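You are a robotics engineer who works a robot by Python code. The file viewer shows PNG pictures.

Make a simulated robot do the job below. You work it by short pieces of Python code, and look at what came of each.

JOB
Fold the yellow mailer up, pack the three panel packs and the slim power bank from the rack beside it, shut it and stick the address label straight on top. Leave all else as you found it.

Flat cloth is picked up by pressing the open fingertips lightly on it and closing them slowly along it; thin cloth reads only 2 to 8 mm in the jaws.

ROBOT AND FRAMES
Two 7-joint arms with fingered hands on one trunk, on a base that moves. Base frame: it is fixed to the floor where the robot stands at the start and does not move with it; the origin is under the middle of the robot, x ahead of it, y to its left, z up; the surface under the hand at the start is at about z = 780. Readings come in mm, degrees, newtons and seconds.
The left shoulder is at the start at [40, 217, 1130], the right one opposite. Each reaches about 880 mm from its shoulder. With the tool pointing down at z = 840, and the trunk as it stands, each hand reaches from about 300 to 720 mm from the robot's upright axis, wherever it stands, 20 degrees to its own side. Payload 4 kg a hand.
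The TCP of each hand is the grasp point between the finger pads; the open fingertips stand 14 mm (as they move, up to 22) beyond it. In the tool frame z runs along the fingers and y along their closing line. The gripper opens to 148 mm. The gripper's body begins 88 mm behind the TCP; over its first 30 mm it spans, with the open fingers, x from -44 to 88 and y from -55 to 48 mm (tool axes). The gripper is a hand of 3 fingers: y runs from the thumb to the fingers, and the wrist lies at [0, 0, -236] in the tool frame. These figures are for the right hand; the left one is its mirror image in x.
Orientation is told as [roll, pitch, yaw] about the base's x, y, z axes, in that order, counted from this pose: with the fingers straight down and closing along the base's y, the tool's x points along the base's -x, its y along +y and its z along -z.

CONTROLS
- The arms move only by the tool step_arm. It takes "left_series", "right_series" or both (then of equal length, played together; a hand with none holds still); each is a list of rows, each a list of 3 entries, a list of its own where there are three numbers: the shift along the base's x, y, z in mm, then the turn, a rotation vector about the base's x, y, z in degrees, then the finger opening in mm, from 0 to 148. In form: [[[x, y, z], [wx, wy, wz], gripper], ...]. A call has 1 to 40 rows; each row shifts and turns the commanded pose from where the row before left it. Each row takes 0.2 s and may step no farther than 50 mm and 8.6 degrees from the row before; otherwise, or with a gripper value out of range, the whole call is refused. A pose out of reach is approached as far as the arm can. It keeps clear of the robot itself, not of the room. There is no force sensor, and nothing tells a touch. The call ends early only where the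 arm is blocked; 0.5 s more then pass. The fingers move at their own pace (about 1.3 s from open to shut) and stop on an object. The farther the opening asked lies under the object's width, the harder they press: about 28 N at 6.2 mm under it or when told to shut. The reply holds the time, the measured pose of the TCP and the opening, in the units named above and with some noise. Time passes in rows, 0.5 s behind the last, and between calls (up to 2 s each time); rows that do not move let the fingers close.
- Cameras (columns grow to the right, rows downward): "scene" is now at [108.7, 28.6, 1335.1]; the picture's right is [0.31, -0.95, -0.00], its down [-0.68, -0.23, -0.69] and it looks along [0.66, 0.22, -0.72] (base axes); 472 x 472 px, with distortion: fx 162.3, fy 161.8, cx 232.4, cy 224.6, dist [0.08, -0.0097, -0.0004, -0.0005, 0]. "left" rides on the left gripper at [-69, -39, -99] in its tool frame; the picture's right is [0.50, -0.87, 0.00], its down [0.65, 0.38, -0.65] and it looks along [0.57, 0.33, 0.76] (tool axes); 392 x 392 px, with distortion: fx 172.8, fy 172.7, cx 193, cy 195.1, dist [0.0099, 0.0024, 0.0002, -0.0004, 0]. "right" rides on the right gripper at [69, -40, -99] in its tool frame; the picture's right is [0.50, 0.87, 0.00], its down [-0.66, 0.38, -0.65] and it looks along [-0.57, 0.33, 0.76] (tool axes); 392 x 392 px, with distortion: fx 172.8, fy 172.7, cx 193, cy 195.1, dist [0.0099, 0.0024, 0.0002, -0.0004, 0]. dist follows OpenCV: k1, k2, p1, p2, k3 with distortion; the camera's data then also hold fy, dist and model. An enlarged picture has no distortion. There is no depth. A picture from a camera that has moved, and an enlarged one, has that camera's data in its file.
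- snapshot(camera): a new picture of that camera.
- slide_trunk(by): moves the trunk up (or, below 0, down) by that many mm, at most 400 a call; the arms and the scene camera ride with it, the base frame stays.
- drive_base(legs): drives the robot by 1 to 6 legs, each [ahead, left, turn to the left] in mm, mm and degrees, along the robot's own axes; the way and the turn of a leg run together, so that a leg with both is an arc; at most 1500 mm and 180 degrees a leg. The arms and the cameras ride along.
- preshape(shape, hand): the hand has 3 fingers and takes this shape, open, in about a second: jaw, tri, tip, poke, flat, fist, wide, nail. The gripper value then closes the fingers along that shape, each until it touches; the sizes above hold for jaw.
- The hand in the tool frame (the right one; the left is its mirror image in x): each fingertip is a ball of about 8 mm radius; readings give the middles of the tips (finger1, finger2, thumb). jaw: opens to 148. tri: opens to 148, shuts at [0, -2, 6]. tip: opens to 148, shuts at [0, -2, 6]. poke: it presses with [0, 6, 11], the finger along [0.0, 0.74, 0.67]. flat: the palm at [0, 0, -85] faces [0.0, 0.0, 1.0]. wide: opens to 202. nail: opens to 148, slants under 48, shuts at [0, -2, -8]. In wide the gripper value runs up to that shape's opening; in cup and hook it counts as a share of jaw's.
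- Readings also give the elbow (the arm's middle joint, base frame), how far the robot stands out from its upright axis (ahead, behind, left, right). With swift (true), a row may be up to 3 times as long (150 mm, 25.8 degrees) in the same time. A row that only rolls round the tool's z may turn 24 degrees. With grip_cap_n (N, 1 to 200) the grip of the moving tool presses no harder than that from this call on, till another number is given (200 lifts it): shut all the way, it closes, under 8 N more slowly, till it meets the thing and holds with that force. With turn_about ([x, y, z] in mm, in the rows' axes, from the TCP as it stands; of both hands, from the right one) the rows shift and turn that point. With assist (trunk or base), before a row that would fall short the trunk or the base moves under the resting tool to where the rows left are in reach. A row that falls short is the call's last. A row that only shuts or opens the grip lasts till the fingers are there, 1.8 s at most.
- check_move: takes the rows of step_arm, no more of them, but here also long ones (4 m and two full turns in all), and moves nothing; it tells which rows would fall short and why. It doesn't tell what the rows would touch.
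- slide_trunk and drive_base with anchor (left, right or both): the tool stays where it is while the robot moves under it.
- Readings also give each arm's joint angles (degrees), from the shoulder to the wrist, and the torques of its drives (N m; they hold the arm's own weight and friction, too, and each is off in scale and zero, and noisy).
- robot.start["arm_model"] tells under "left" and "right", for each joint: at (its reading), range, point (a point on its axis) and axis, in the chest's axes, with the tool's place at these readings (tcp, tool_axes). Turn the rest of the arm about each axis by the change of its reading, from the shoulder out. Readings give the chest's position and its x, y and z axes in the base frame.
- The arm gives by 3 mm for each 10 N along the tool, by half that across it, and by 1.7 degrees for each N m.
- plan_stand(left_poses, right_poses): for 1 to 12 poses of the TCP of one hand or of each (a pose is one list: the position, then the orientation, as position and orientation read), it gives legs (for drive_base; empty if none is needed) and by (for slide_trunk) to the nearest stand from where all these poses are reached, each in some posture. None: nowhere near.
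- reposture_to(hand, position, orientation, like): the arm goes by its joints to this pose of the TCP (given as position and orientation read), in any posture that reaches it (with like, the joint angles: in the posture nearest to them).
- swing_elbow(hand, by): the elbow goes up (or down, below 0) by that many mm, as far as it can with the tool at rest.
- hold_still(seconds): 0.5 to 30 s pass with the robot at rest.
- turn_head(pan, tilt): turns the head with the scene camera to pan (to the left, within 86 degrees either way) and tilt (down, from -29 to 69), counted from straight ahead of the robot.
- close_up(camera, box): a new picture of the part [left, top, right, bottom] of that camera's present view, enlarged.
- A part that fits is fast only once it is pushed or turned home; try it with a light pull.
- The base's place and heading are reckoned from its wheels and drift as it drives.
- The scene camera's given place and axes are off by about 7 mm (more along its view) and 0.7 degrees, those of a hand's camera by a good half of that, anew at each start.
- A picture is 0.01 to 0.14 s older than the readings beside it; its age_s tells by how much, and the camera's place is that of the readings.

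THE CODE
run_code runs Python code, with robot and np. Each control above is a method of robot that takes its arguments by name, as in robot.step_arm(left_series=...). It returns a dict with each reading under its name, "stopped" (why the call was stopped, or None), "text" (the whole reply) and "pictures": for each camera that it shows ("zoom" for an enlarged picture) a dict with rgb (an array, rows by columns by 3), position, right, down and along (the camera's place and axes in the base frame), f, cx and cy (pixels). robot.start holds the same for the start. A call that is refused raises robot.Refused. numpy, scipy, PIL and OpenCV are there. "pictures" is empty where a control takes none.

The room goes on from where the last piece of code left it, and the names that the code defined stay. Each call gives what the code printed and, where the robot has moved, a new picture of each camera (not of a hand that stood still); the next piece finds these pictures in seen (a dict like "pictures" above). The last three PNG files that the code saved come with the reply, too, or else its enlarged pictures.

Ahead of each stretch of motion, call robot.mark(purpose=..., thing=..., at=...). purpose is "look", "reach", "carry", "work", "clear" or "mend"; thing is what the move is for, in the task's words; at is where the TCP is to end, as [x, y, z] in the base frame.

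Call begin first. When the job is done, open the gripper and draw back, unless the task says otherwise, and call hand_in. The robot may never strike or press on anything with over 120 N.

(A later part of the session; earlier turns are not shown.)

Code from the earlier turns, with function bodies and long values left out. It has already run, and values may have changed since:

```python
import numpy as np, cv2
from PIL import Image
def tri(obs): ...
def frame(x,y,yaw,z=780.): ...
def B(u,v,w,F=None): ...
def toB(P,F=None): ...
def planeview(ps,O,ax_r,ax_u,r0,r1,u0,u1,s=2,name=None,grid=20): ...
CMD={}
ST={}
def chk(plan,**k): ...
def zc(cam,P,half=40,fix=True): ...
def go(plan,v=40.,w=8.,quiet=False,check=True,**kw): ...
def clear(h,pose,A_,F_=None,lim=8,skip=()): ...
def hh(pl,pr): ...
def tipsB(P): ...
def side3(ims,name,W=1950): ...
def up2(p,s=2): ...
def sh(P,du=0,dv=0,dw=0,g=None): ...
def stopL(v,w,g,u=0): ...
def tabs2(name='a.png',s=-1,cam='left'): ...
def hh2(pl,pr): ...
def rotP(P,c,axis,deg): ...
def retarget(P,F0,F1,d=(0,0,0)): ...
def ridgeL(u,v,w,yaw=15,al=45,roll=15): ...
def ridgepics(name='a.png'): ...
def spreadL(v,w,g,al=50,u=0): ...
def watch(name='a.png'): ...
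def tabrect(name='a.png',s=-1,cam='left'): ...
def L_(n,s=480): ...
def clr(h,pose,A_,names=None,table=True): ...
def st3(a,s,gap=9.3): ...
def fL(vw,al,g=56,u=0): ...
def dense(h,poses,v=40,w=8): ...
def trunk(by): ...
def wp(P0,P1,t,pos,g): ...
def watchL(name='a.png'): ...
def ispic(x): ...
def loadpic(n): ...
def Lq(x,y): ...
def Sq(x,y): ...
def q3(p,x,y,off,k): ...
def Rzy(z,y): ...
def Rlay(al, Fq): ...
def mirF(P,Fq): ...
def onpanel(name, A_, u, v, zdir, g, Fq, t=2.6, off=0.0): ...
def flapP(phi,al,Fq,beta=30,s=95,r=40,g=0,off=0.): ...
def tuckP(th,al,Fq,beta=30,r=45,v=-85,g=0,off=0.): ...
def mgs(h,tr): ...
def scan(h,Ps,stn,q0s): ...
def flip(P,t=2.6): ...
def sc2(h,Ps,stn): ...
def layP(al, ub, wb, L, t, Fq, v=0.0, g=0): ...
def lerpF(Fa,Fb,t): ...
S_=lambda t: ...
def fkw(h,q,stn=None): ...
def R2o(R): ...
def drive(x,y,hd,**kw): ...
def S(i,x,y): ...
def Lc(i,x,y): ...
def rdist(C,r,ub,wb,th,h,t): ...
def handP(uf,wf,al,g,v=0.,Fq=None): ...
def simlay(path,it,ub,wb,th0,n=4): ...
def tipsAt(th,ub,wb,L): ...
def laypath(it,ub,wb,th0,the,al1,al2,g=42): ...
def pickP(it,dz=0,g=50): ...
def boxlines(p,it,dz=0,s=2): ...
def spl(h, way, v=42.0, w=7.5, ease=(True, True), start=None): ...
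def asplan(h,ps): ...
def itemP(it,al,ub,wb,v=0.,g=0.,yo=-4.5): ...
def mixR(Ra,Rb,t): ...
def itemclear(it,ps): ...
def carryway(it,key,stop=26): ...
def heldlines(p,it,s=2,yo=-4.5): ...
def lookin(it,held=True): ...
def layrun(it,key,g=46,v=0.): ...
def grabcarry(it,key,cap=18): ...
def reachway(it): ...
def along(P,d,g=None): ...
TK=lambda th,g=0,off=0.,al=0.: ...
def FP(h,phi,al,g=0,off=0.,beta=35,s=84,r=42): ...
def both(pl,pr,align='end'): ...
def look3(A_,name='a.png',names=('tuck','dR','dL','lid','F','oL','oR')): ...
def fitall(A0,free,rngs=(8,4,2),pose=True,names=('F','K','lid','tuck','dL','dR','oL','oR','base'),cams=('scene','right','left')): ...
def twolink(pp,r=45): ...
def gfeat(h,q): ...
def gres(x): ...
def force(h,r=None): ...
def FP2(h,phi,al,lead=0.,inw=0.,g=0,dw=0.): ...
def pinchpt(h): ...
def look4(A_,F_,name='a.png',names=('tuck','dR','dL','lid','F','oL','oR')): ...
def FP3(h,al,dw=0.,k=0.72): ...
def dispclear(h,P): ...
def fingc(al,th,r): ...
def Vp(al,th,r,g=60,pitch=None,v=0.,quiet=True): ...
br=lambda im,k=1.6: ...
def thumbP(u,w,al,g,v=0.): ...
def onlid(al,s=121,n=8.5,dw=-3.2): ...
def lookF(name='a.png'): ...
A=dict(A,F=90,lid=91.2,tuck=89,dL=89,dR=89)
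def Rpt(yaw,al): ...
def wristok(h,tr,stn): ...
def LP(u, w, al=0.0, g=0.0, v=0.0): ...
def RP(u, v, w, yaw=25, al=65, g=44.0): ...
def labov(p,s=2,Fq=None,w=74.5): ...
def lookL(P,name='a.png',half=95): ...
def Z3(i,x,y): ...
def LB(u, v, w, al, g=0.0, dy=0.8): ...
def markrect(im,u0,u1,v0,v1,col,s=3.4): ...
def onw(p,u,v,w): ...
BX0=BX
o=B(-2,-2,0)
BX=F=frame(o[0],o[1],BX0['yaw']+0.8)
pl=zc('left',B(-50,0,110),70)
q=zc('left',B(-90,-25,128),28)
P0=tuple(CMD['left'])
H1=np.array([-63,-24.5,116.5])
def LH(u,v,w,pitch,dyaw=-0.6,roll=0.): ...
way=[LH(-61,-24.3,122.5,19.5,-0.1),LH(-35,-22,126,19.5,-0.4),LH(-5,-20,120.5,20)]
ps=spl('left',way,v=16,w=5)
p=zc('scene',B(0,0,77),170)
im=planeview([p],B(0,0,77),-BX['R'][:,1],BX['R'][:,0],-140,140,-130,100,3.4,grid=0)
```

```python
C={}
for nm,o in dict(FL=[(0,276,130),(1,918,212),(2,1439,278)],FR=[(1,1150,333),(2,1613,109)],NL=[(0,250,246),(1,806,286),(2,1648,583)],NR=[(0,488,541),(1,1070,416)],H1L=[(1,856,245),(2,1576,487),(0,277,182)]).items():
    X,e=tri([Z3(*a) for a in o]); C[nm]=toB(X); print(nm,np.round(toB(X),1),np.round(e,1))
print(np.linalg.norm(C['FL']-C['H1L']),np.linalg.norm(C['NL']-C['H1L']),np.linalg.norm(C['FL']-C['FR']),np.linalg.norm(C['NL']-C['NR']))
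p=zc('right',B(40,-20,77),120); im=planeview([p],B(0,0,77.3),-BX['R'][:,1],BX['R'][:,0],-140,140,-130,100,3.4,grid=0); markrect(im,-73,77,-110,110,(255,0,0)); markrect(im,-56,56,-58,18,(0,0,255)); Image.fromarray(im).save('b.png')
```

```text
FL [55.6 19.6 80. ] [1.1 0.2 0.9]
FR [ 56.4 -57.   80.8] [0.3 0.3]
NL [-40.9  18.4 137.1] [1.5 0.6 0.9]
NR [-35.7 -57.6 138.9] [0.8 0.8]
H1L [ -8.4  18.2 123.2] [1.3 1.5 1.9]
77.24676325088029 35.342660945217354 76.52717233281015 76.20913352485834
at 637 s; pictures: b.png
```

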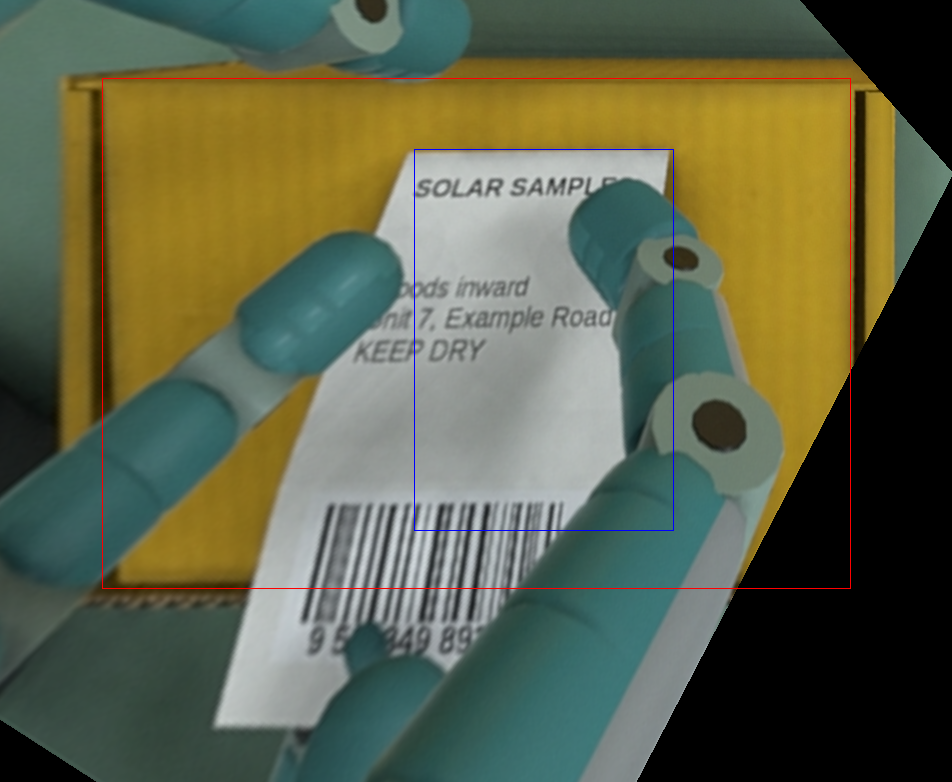

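```python
wl=[LH(-6.3,-20.3,115,22,-0.8,0.2),LH(-14.5,-20.6,98,29,-1.1,0.6),LH(-17.5,-20.8,85,35.5,-1.3,1.0),LH(-18.3,-20.8,74.8,40,-1.3,1.0)]
pl=spl('left',wl,v=9,w=3.2)
pr=spl('right',[RP(28,-24,122,12,85,40),RP(6,-20,97,12,90,36)],v=12,w=3)
plan=both(pl,pr)
print(len(pl),len(pr)); print([round(hh(s['left'],s['right'])) for s in plan]); print(clear('left',pl[-1],A,BX,12))
for s in plan: print(tipsB(s['left'])[1],tipsB(s['right']))
assert min(hh(s['left'],s['right']) for s in plan)>10
robot.mark(purpose='carry',thing='address label',at=[float(x) for x in pl[-1][0]])
go(plan)
print(force('left'),force('right'))
z=lookL(B(0,-20,85),'a.png',85)
def topv(name='b.png',w=76.8,cams=('scene','right')):
    ims=[]
    for cam in cams:
        p=zc(cam,B(0,0,77),170); im=planeview([p],B(0,0,w),-BX['R'][:,1],BX['R'][:,0],-140,140,-130,100,3.4,grid=0); markrect(im,-73,77,-110,110,(255,0,0)); markrect(im,-57,57,-58,18,(0,0,255)); ims.append(im)
    side3(ims,name)
topv()
```

```text
9 8
[44, 44, 42, 38, 33, 29, 26, 24, 23]
f1.tip/lid:5 f1.d/lid:6 f2.tip/lid:6 f2.d/lid:7 f1.m/lid:9 f1.m/F:11 f2.m/lid:12
[-34, -11, 123] [[55, -54, 128], [45, -3, 128], [93, -20, 136]]
[-35, -11, 118] [[51, -53, 128], [41, -3, 128], [89, -19, 135]]
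[-39, -11, 112] [[44, -51, 126], [34, -2, 126], [81, -18, 132]]
[-41, -11, 107] [[35, -48, 123], [25, 0, 123], [71, -16, 127]]
[-42, -11, 102] [[26, -46, 117], [16, 1, 117], [61, -14, 120]]
[-43, -11, 98] [[19, -44, 110], [9, 1, 110], [53, -13, 111]]
[-43, -11, 94] [[14, -43, 104], [5, 2, 104], [48, -12, 104]]
[-43, -11, 91] [[12, -42, 99], [2, 2, 99], [45, -12, 100]]
[-43, -11, 89] [[11, -42, 97], [1, 2, 97], [44, -12, 97]]
t 639.7 stopped: None | base [3.4, 130.1, -10.9] chest z 1259.7
  left box [-41.3 -26.3  99.8] err [-0.4  0.8  0.4] rot err [-0.2  0.1  0.1] gap 21.2 wide q [ 64.  13. -99.  98.  35. -85. -70.]
     tips(box) [[-43.5, -9.6, 91.7], [-41.8, -41.3, 88.2], [-24.9, -25.8, 110.0]]
  right box [ 19.  -18.8 104.8] err [ 0.3 -1.5  1.8] rot err [-0.1 -0.2 -0.1] gap 35.9 jaw q [  72.    6.  -76.   47.  101. -104.  -99.]
     tips(box) [[11.0, -43.7, 98.9], [1.2, -0.2, 99.4], [44.7, -13.9, 98.6]]
(array([-0.9,  0.5,  1.3]), array([ 0.5, -0.2,  0.8, -0.1,  0.1, -0.2, -0.1])) (array([-0.3,  0.2, -0.3]), array([-0.5, -0.5,  0.3, -0.1,  0. , -0. ,  0. ]))
at 640 s; pictures: scene, right, left, a.png, b.png
```

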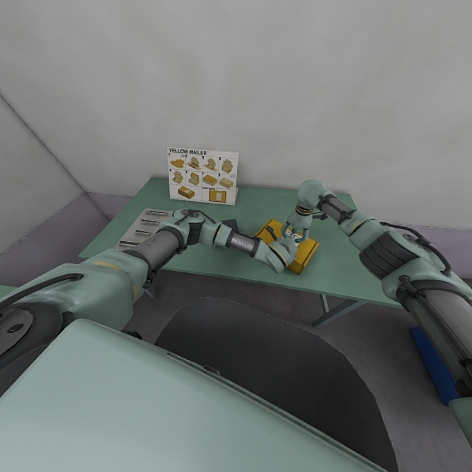

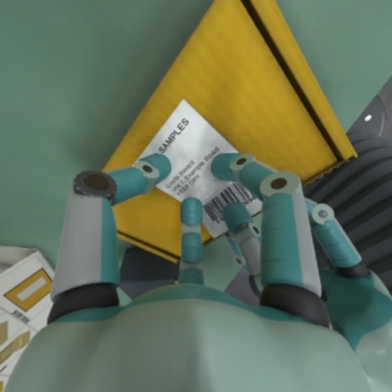

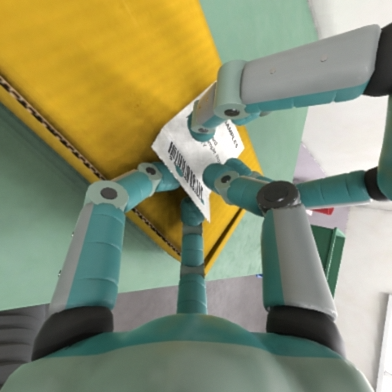

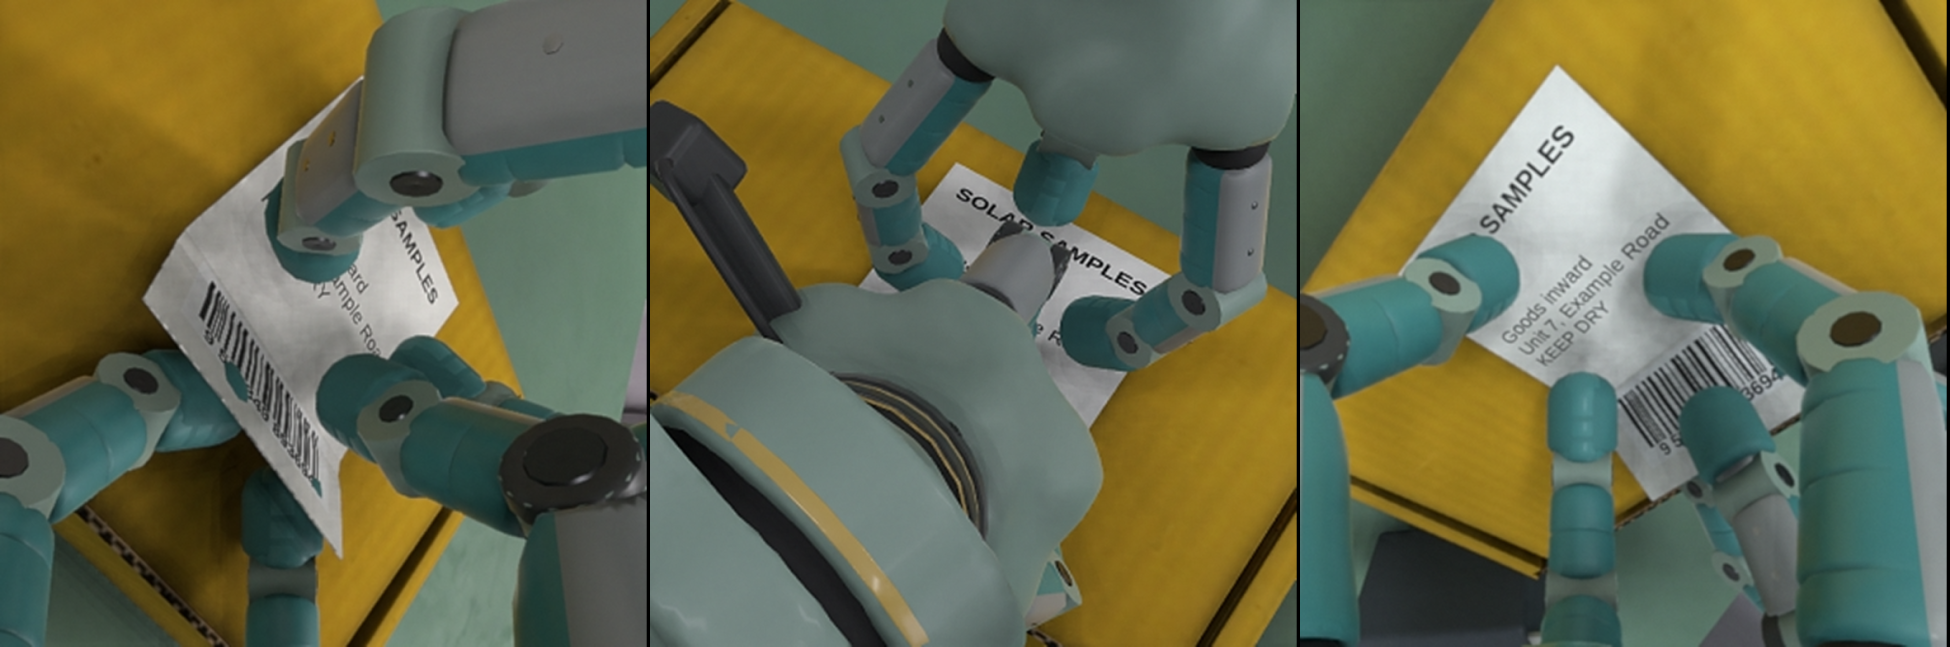

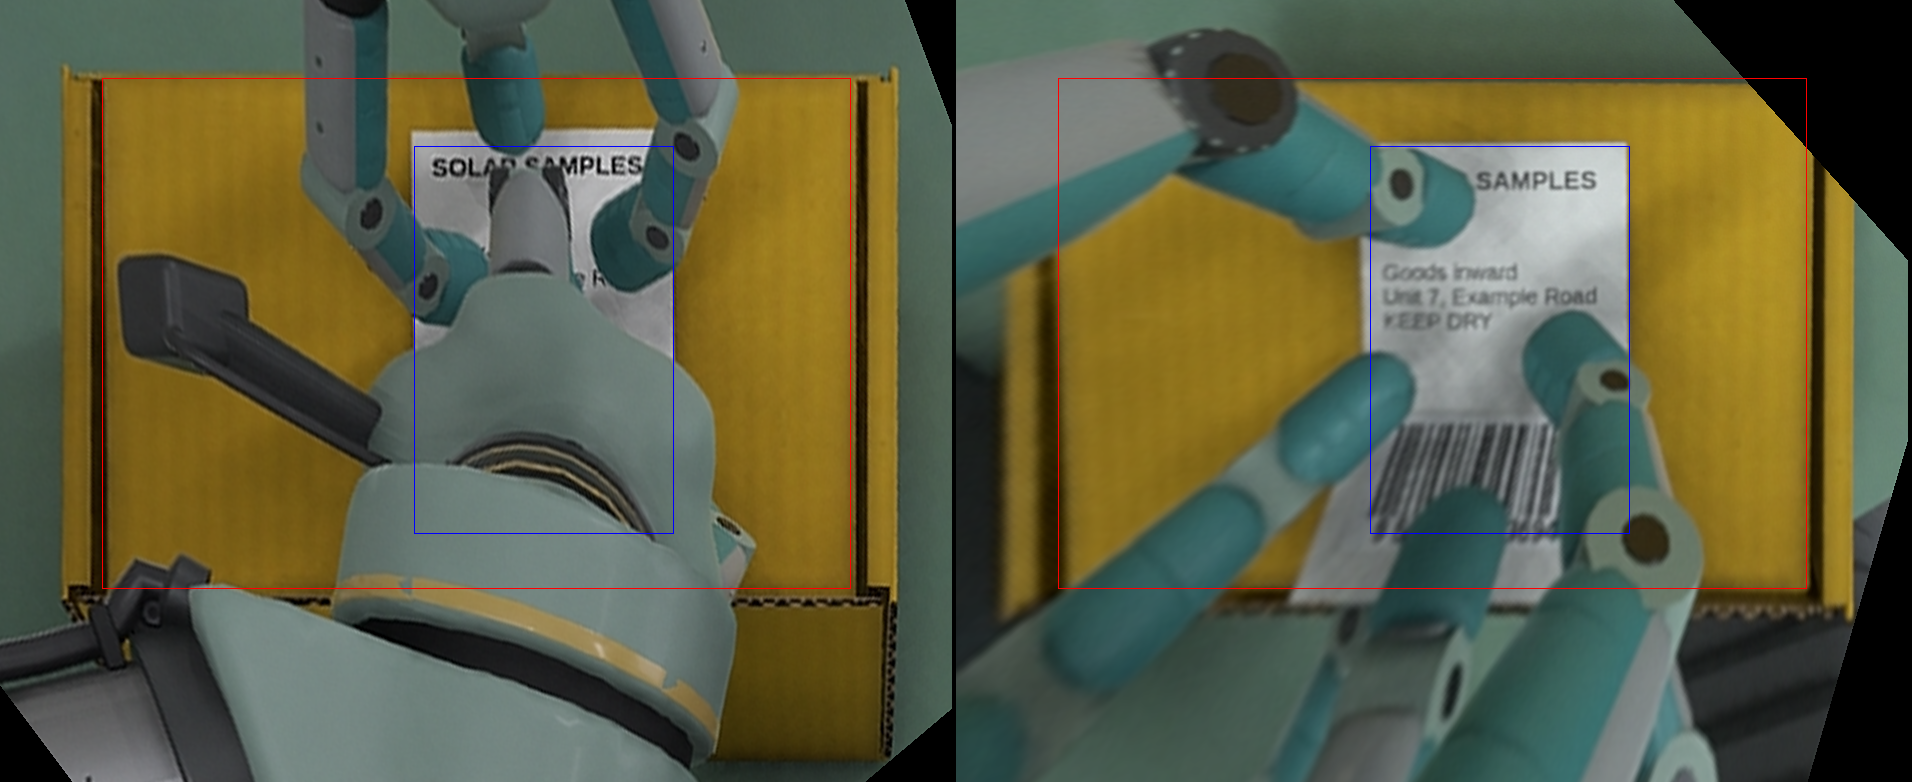

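```python
ps=[RP(6,-19,w,12,90,36) for w in (93,87,83,80,77,75)]
robot.mark(purpose='work',thing='address label',at=[float(x) for x in ps[-1][0]])
go(asplan('right',ps))
print(force('left'),force('right'))
z=lookL(B(0,-20,85),'a.png',85); topv()
```

```text
t 641.6 stopped: None | base [3.3, 130.1, -10.9] chest z 1259.7
  left box [-39.4 -28.6  98.8] err [ 1.5 -1.5 -0.6] rot err [-0.   0.1  0.1] gap 20.4 wide q [ 64.  13. -99.  98.  35. -84. -71.]
     tips(box) [[-40.2, -12.3, 90.4], [-39.9, -43.5, 87.2], [-23.1, -28.1, 109.0]]
  right box [ 18.9 -16.8  91.5] err [ 0.2 -0.5 10.5] rot err [ 0.2 -0.8 -0.1] gap 37.3 jaw q [  71.    4.  -76.   43.   98. -101. -102.]
     tips(box) [[10.0, -41.3, 84.7], [0.7, 1.4, 85.3], [43.3, -12.2, 87.1]]
(array([ 0.3, -0.2,  0.5]), array([ 0.9, -0.6,  0.4, -0.1,  0. , -0.1, -0.1])) (array([  0.8,   2.6, -16.8]), array([-9.5,  0.2, -2.3, -0.9,  0.2,  0.5,  0. ]))
at 642 s; pictures: scene, right, a.png, b.png
```

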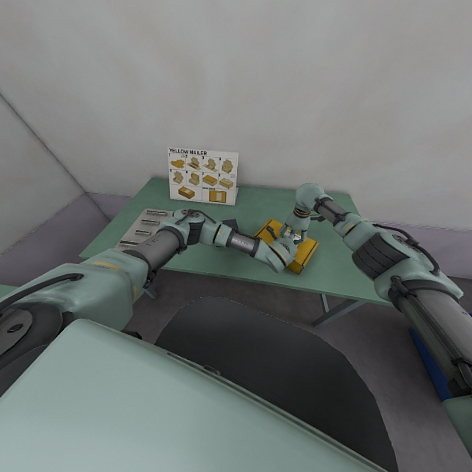

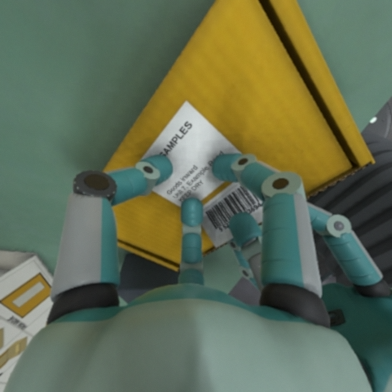

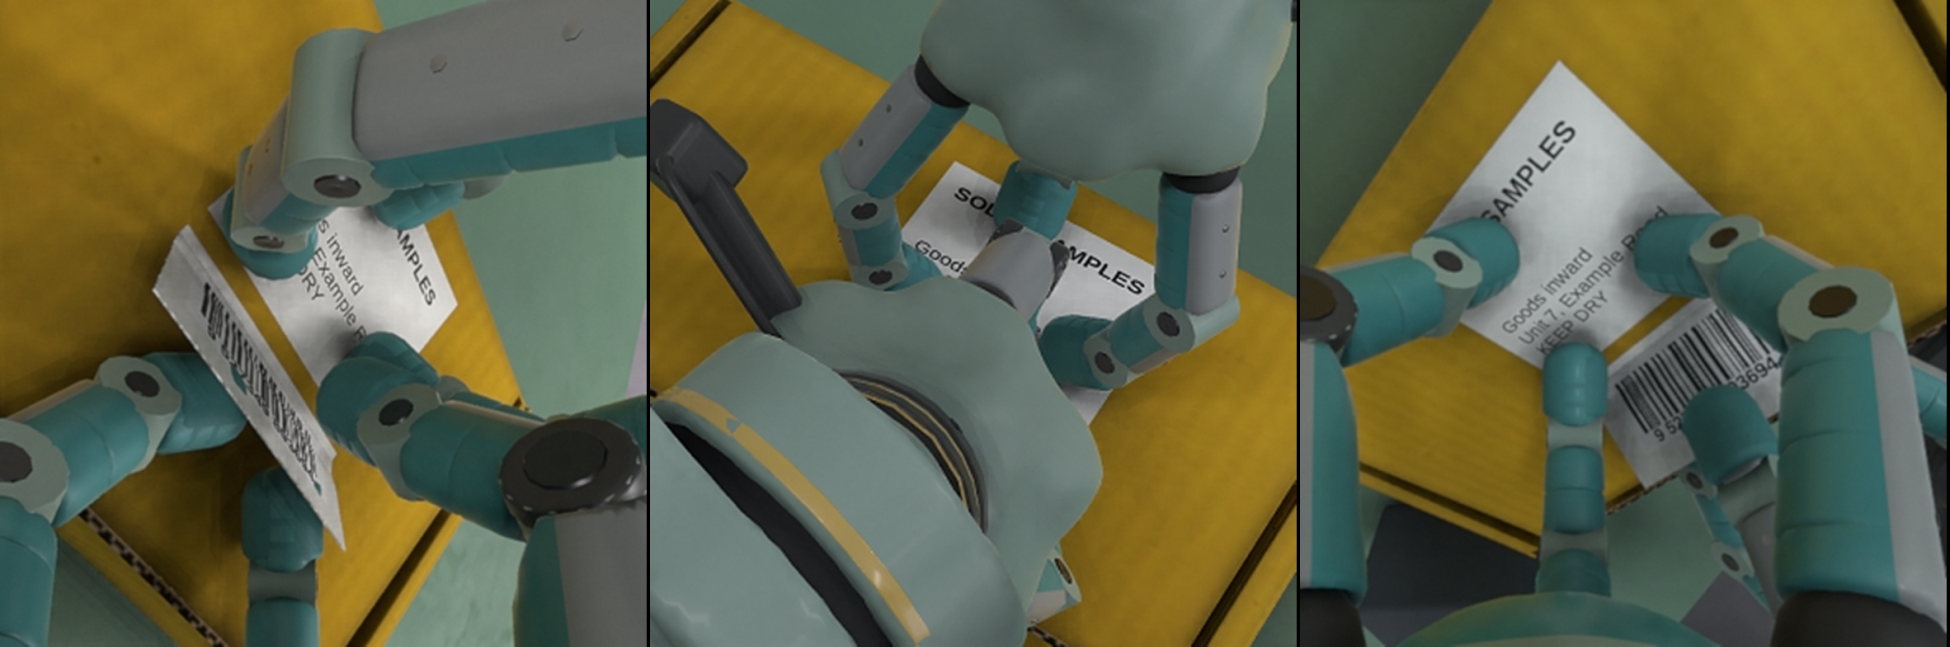

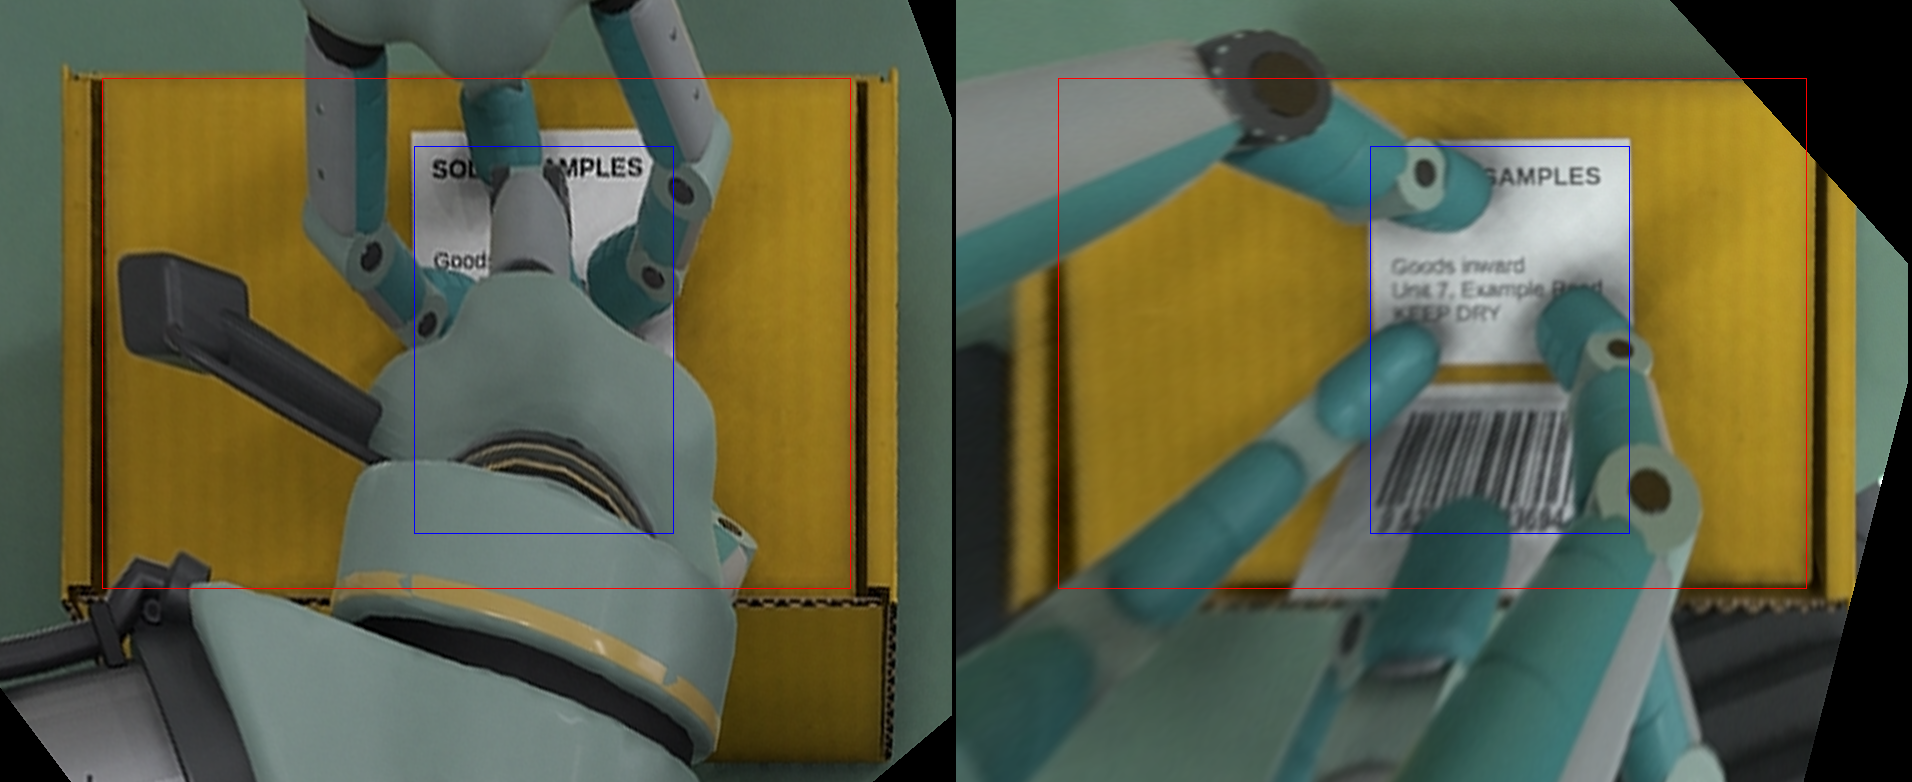

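```python
z=[zc('left',B(-15,8,80),28),zc('left',B(-15,-25,80),50),zc('right',B(-12,-20,78),45)]; side3([up2(p) for p in z],'a.png')
ims=[]
for p in (z[1],z[2]):
    ims.append(planeview([p],B(0,0,76.3),-BX['R'][:,1],BX['R'][:,0],-30,70,-60,40,9,grid=10,name='t.png')); ims[-1]=np.array(Image.open('t.png'))
side3(ims,'b.png')
print(ST['left_fingertips'],ST['right_fingertips'])
```

```text
[[-16.0, 6.9, 5.8], [15.3, 9.3, 6.2], [0.0, -18.3, 6.0]] [[22.1, 13.9, 6.6], [-21.6, 14.1, 6.0], [0.5, -24.7, 4.7]]
at 642 s; pictures: a.png, t.png, b.png
```

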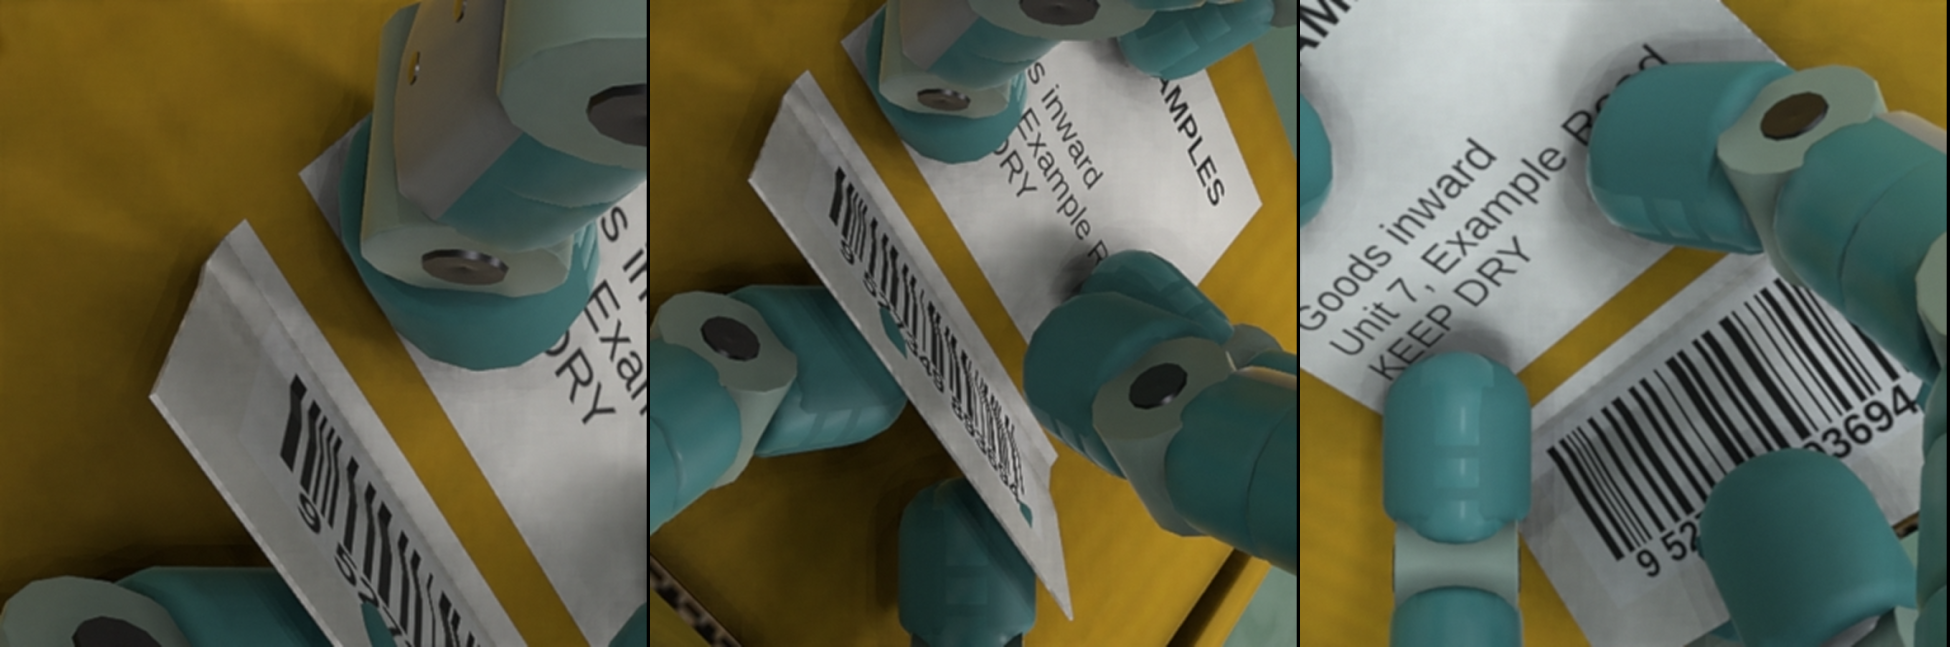

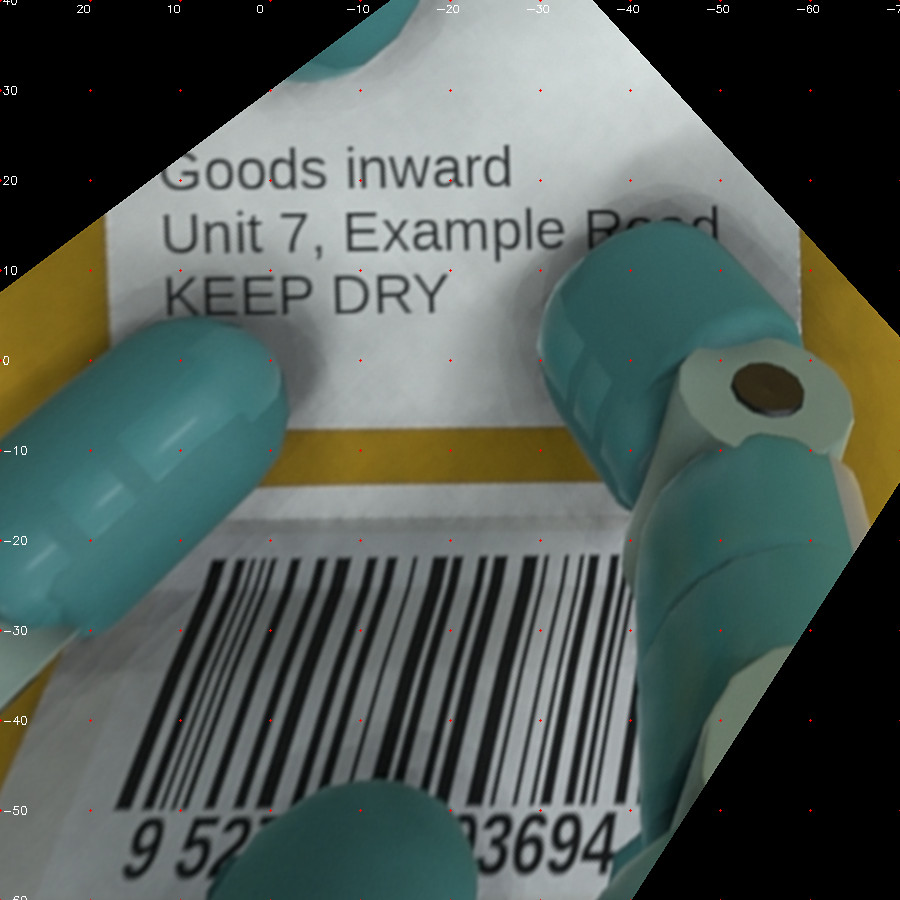

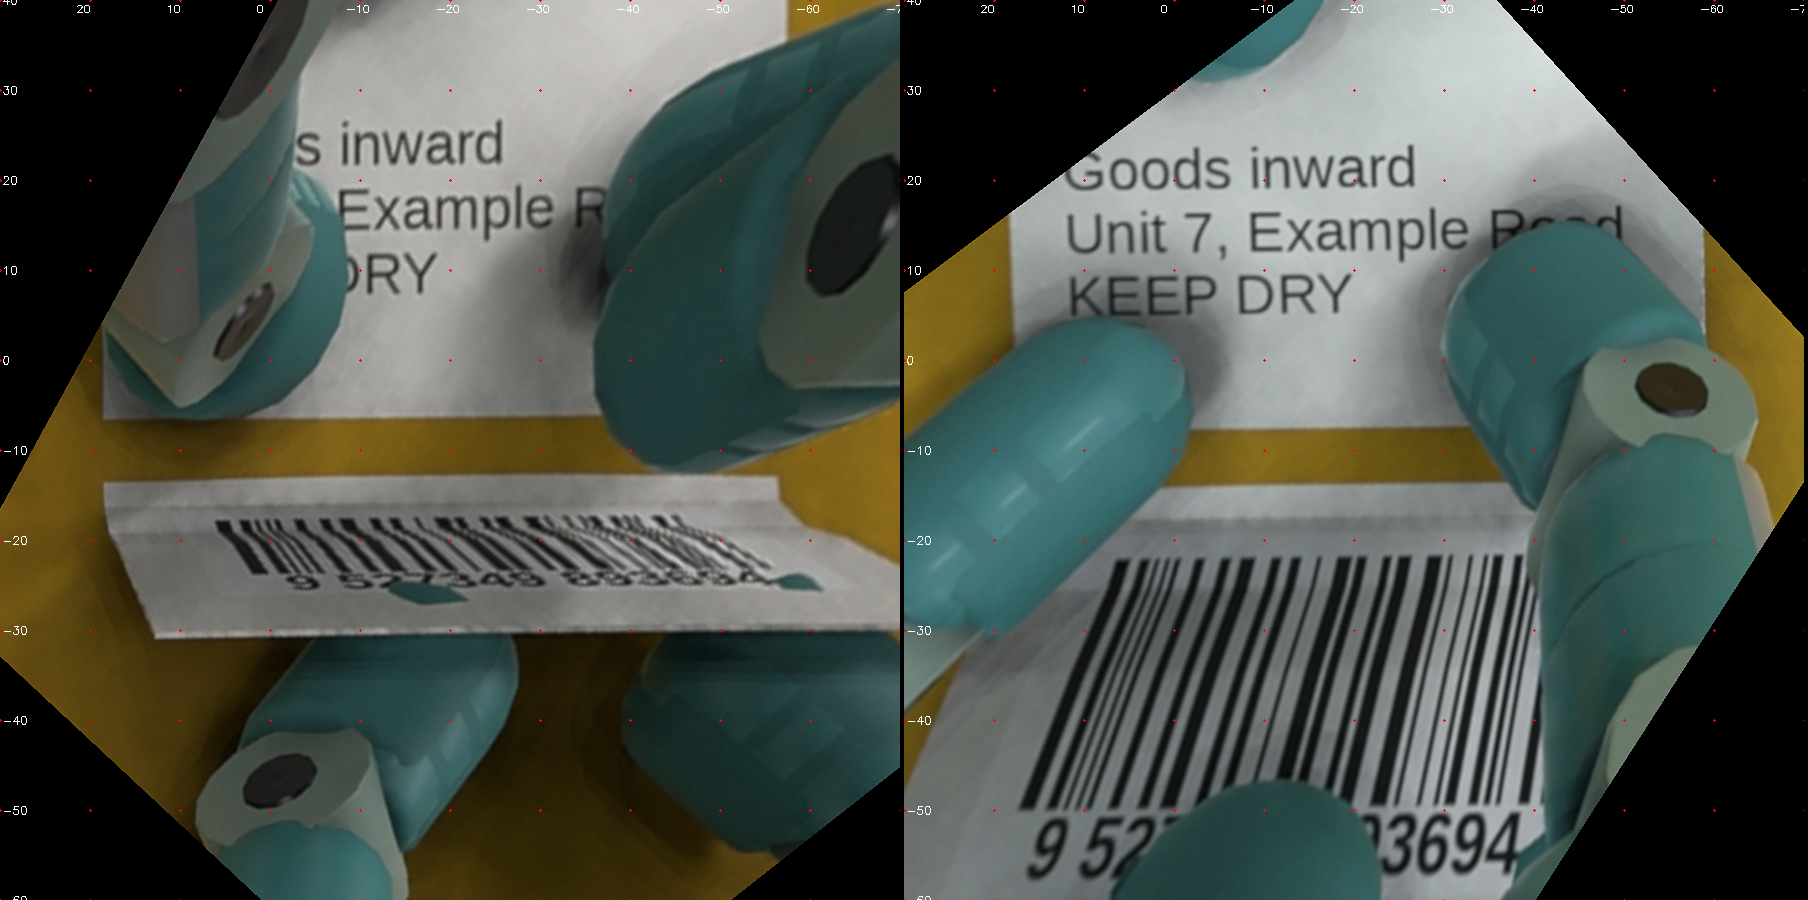

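```python
PL=tuple(CMD['left']); c1=np.array([-42.,-11,90])
def peel(d,pit,dw=0.,dv=0.,g=None): return sh(rotP(PL,c1,(0,1,0),pit),-d,dv,dw,g)
ps=[peel(d,p_,w_) for d,p_,w_ in ((1.5,1,0),(3.5,2.2,0.1),(6,3.6,0.3),(8,5,0.5))]
print([round(hh(P,CMD['right'])) for P in ps],clear('left',ps[-1],A,BX,12))
robot.mark(purpose='clear',thing='address label',at=[float(x) for x in ps[-1][0]])
go(asplan('left',ps))
print(force('left'),force('right'),ST['left_fingertips'])
z=lookL(B(-20,-20,85),'a.png',70); topv()
```

```text
[25, 25, 26, 26] f1.tip/lid:6 f1.d/lid:7 f2.tip/lid:7 f2.d/lid:8 f1.m/F:10 f1.d/F:10 f1.d/tuck:11
t 643.9 stopped: None | base [3.4, 130.1, -10.9] chest z 1259.6
  left box [-47.4 -26.7  99.4] err [ 0.7  0.4 -0.3] rot err [-0.  -0.1  0. ] gap 20.4 wide q [ 66.  12. -98.  98.  43. -86. -73.]
     tips(box) [[-48.9, -10.4, 91.0], [-48.9, -41.6, 87.9], [-30.3, -26.2, 108.2]]
  right box [ 18.8 -16.8  91.5] err [ 0.1 -0.5 10.5] rot err [-0.1 -1.  -0.1] gap 35.7 jaw q [  71.    4.  -76.   43.   98. -101. -102.]
     tips(box) [[11.4, -41.1, 85.0], [2.4, 2.1, 84.7], [43.1, -12.2, 87.2]]
(array([-0.1, -0.1,  0.3]), array([ 0.3, -0. ,  0. ,  0.1, -0. ,  0. , -0. ])) (array([  2.3,   2.6, -17.9]), array([-9.6,  0.5, -2.3, -2. , -0. ,  0.5, -0.1])) [[-16.0, 6.9, 5.8], [15.3, 9.3, 6.2], [0.0, -18.3, 6.0]]
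at 644 s; pictures: scene, left, a.png, b.png
```

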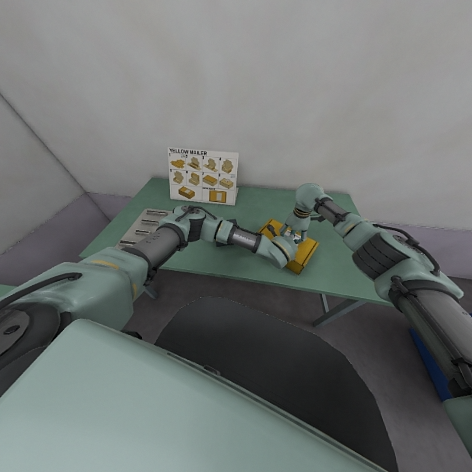

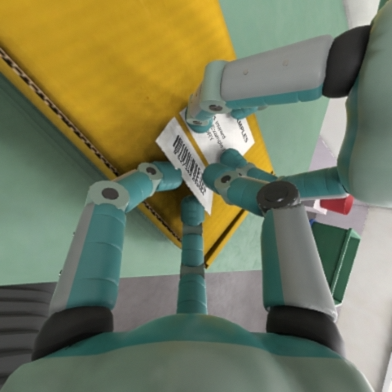

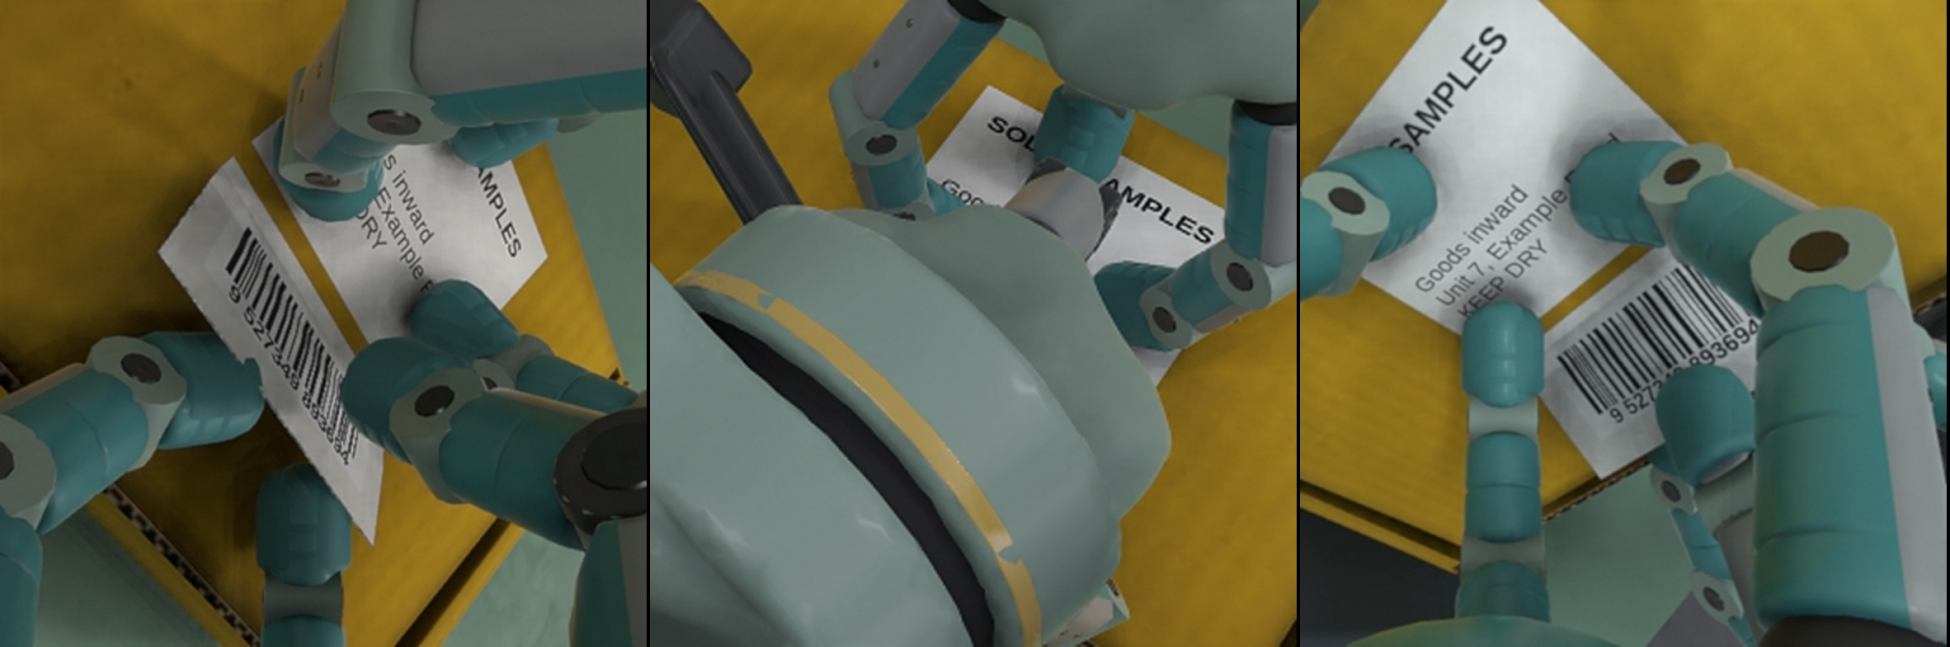

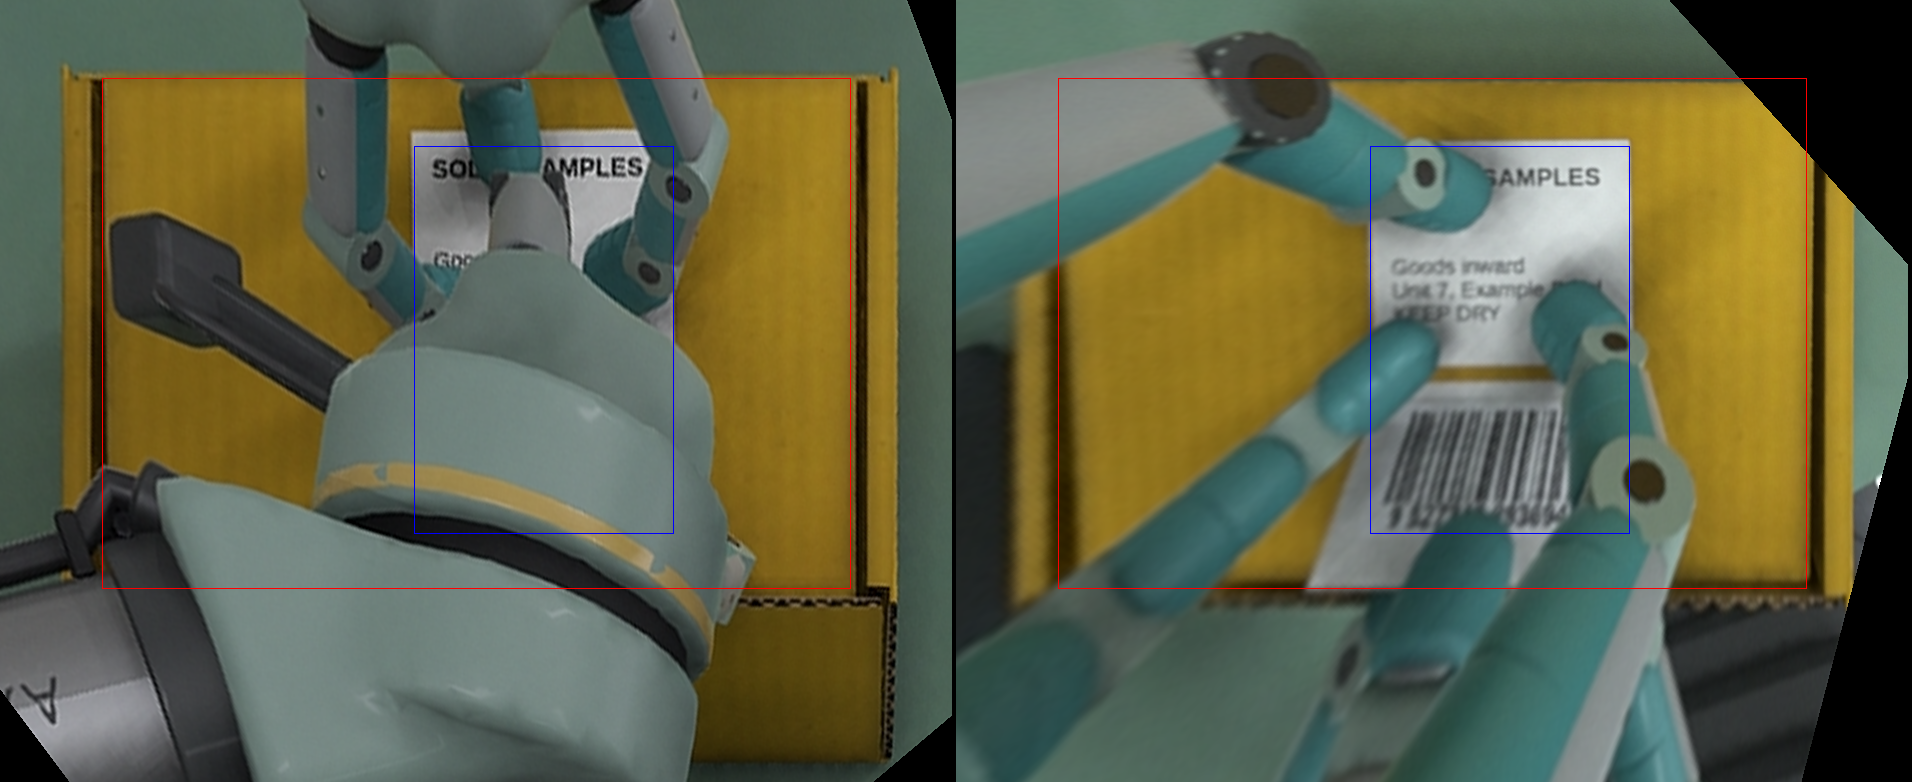

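```python
ps=spl('left',[peel(18,5,0.5),peel(30,3,1.5),peel(44,0,6)],v=8,w=3)
for P in ps: print(tipsB(P),clear('left',P,A,BX,8))
robot.mark(purpose='clear',thing='address label',at=[float(x) for x in ps[-1][0]])
go(asplan('left',ps))
print(force('left'),force('right'),ST['left_fingertips'])
z=lookL(B(-20,-20,85),'a.png',80); topv(cams=('left','right'))
```

```text
[[-52, -42, 89], [-53, -11, 90], [-34, -27, 108]] f1.tip/lid:6 f1.d/lid:7 f2.tip/lid:7
[[-57, -42, 89], [-58, -11, 90], [-38, -27, 108]] f1.tip/lid:6 f1.d/lid:7 f1.d/F:7 f2.tip/lid:7
[[-63, -42, 89], [-65, -11, 90], [-45, -27, 108]] f1.d/F:5 f1.tip/lid:6 f1.d/lid:7 f2.d/F:7 f2.tip/lid:7 f1.d/tuck:8
[[-70, -42, 89], [-71, -11, 90], [-52, -27, 110]] f1.d/F:5 f1.tip/F:6 f2.tip/F:6 f2.d/F:6 f1.tip/lid:7 f1.tip/tuck:7 f1.d/lid:8
[[-76, -42, 91], [-78, -11, 92], [-59, -27, 111]] f1.tip/F:5 f1.d/F:6 f2.tip/F:6
[[-81, -42, 92], [-82, -11, 93], [-64, -27, 113]] f1.tip/F:7
[[-84, -42, 93], [-85, -11, 94], [-67, -27, 115]] 
[[-85, -42, 94], [-87, -11, 95], [-69, -27, 115]] 
t 645.9 stopped: None | base [3.4, 130.1, -10.9] chest z 1258.8
  left box [-83.9 -29.1 106.6] err [ 1.  -2.1  1.2] rot err [ 0.1  0.1 -0.1] gap 20.4 wide q [ 62.  16. -99. 108.  36. -94. -66.]
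     tips(box) [[-84.7, -12.8, 98.2], [-84.5, -44.1, 94.9], [-67.6, -28.8, 116.8]]
  right box [ 19.1 -16.7  92. ] err [ 0.4 -0.4 11. ] rot err [ 0.3 -1.   0. ] gap 34.7 jaw q [  71.    4.  -76.   44.   98. -101. -102.]
     tips(box) [[11.7, -41.0, 85.3], [1.3, 3.4, 85.8], [44.1, -11.4, 86.2]]
(array([-2. ,  0.5,  1.2]), array([-0.1,  0.5, -0.2,  0.5, -0. , -0.1, -0. ])) (array([  0.9,   3.5, -17.7]), array([-9.8, -0.7, -2.4, -1.1,  0.3,  0.7, -0. ])) [[-16.0, 6.9, 5.8], [15.3, 9.3, 6.2], [0.0, -18.3, 6.0]]
at 646 s; pictures: scene, left, a.png, b.png
```

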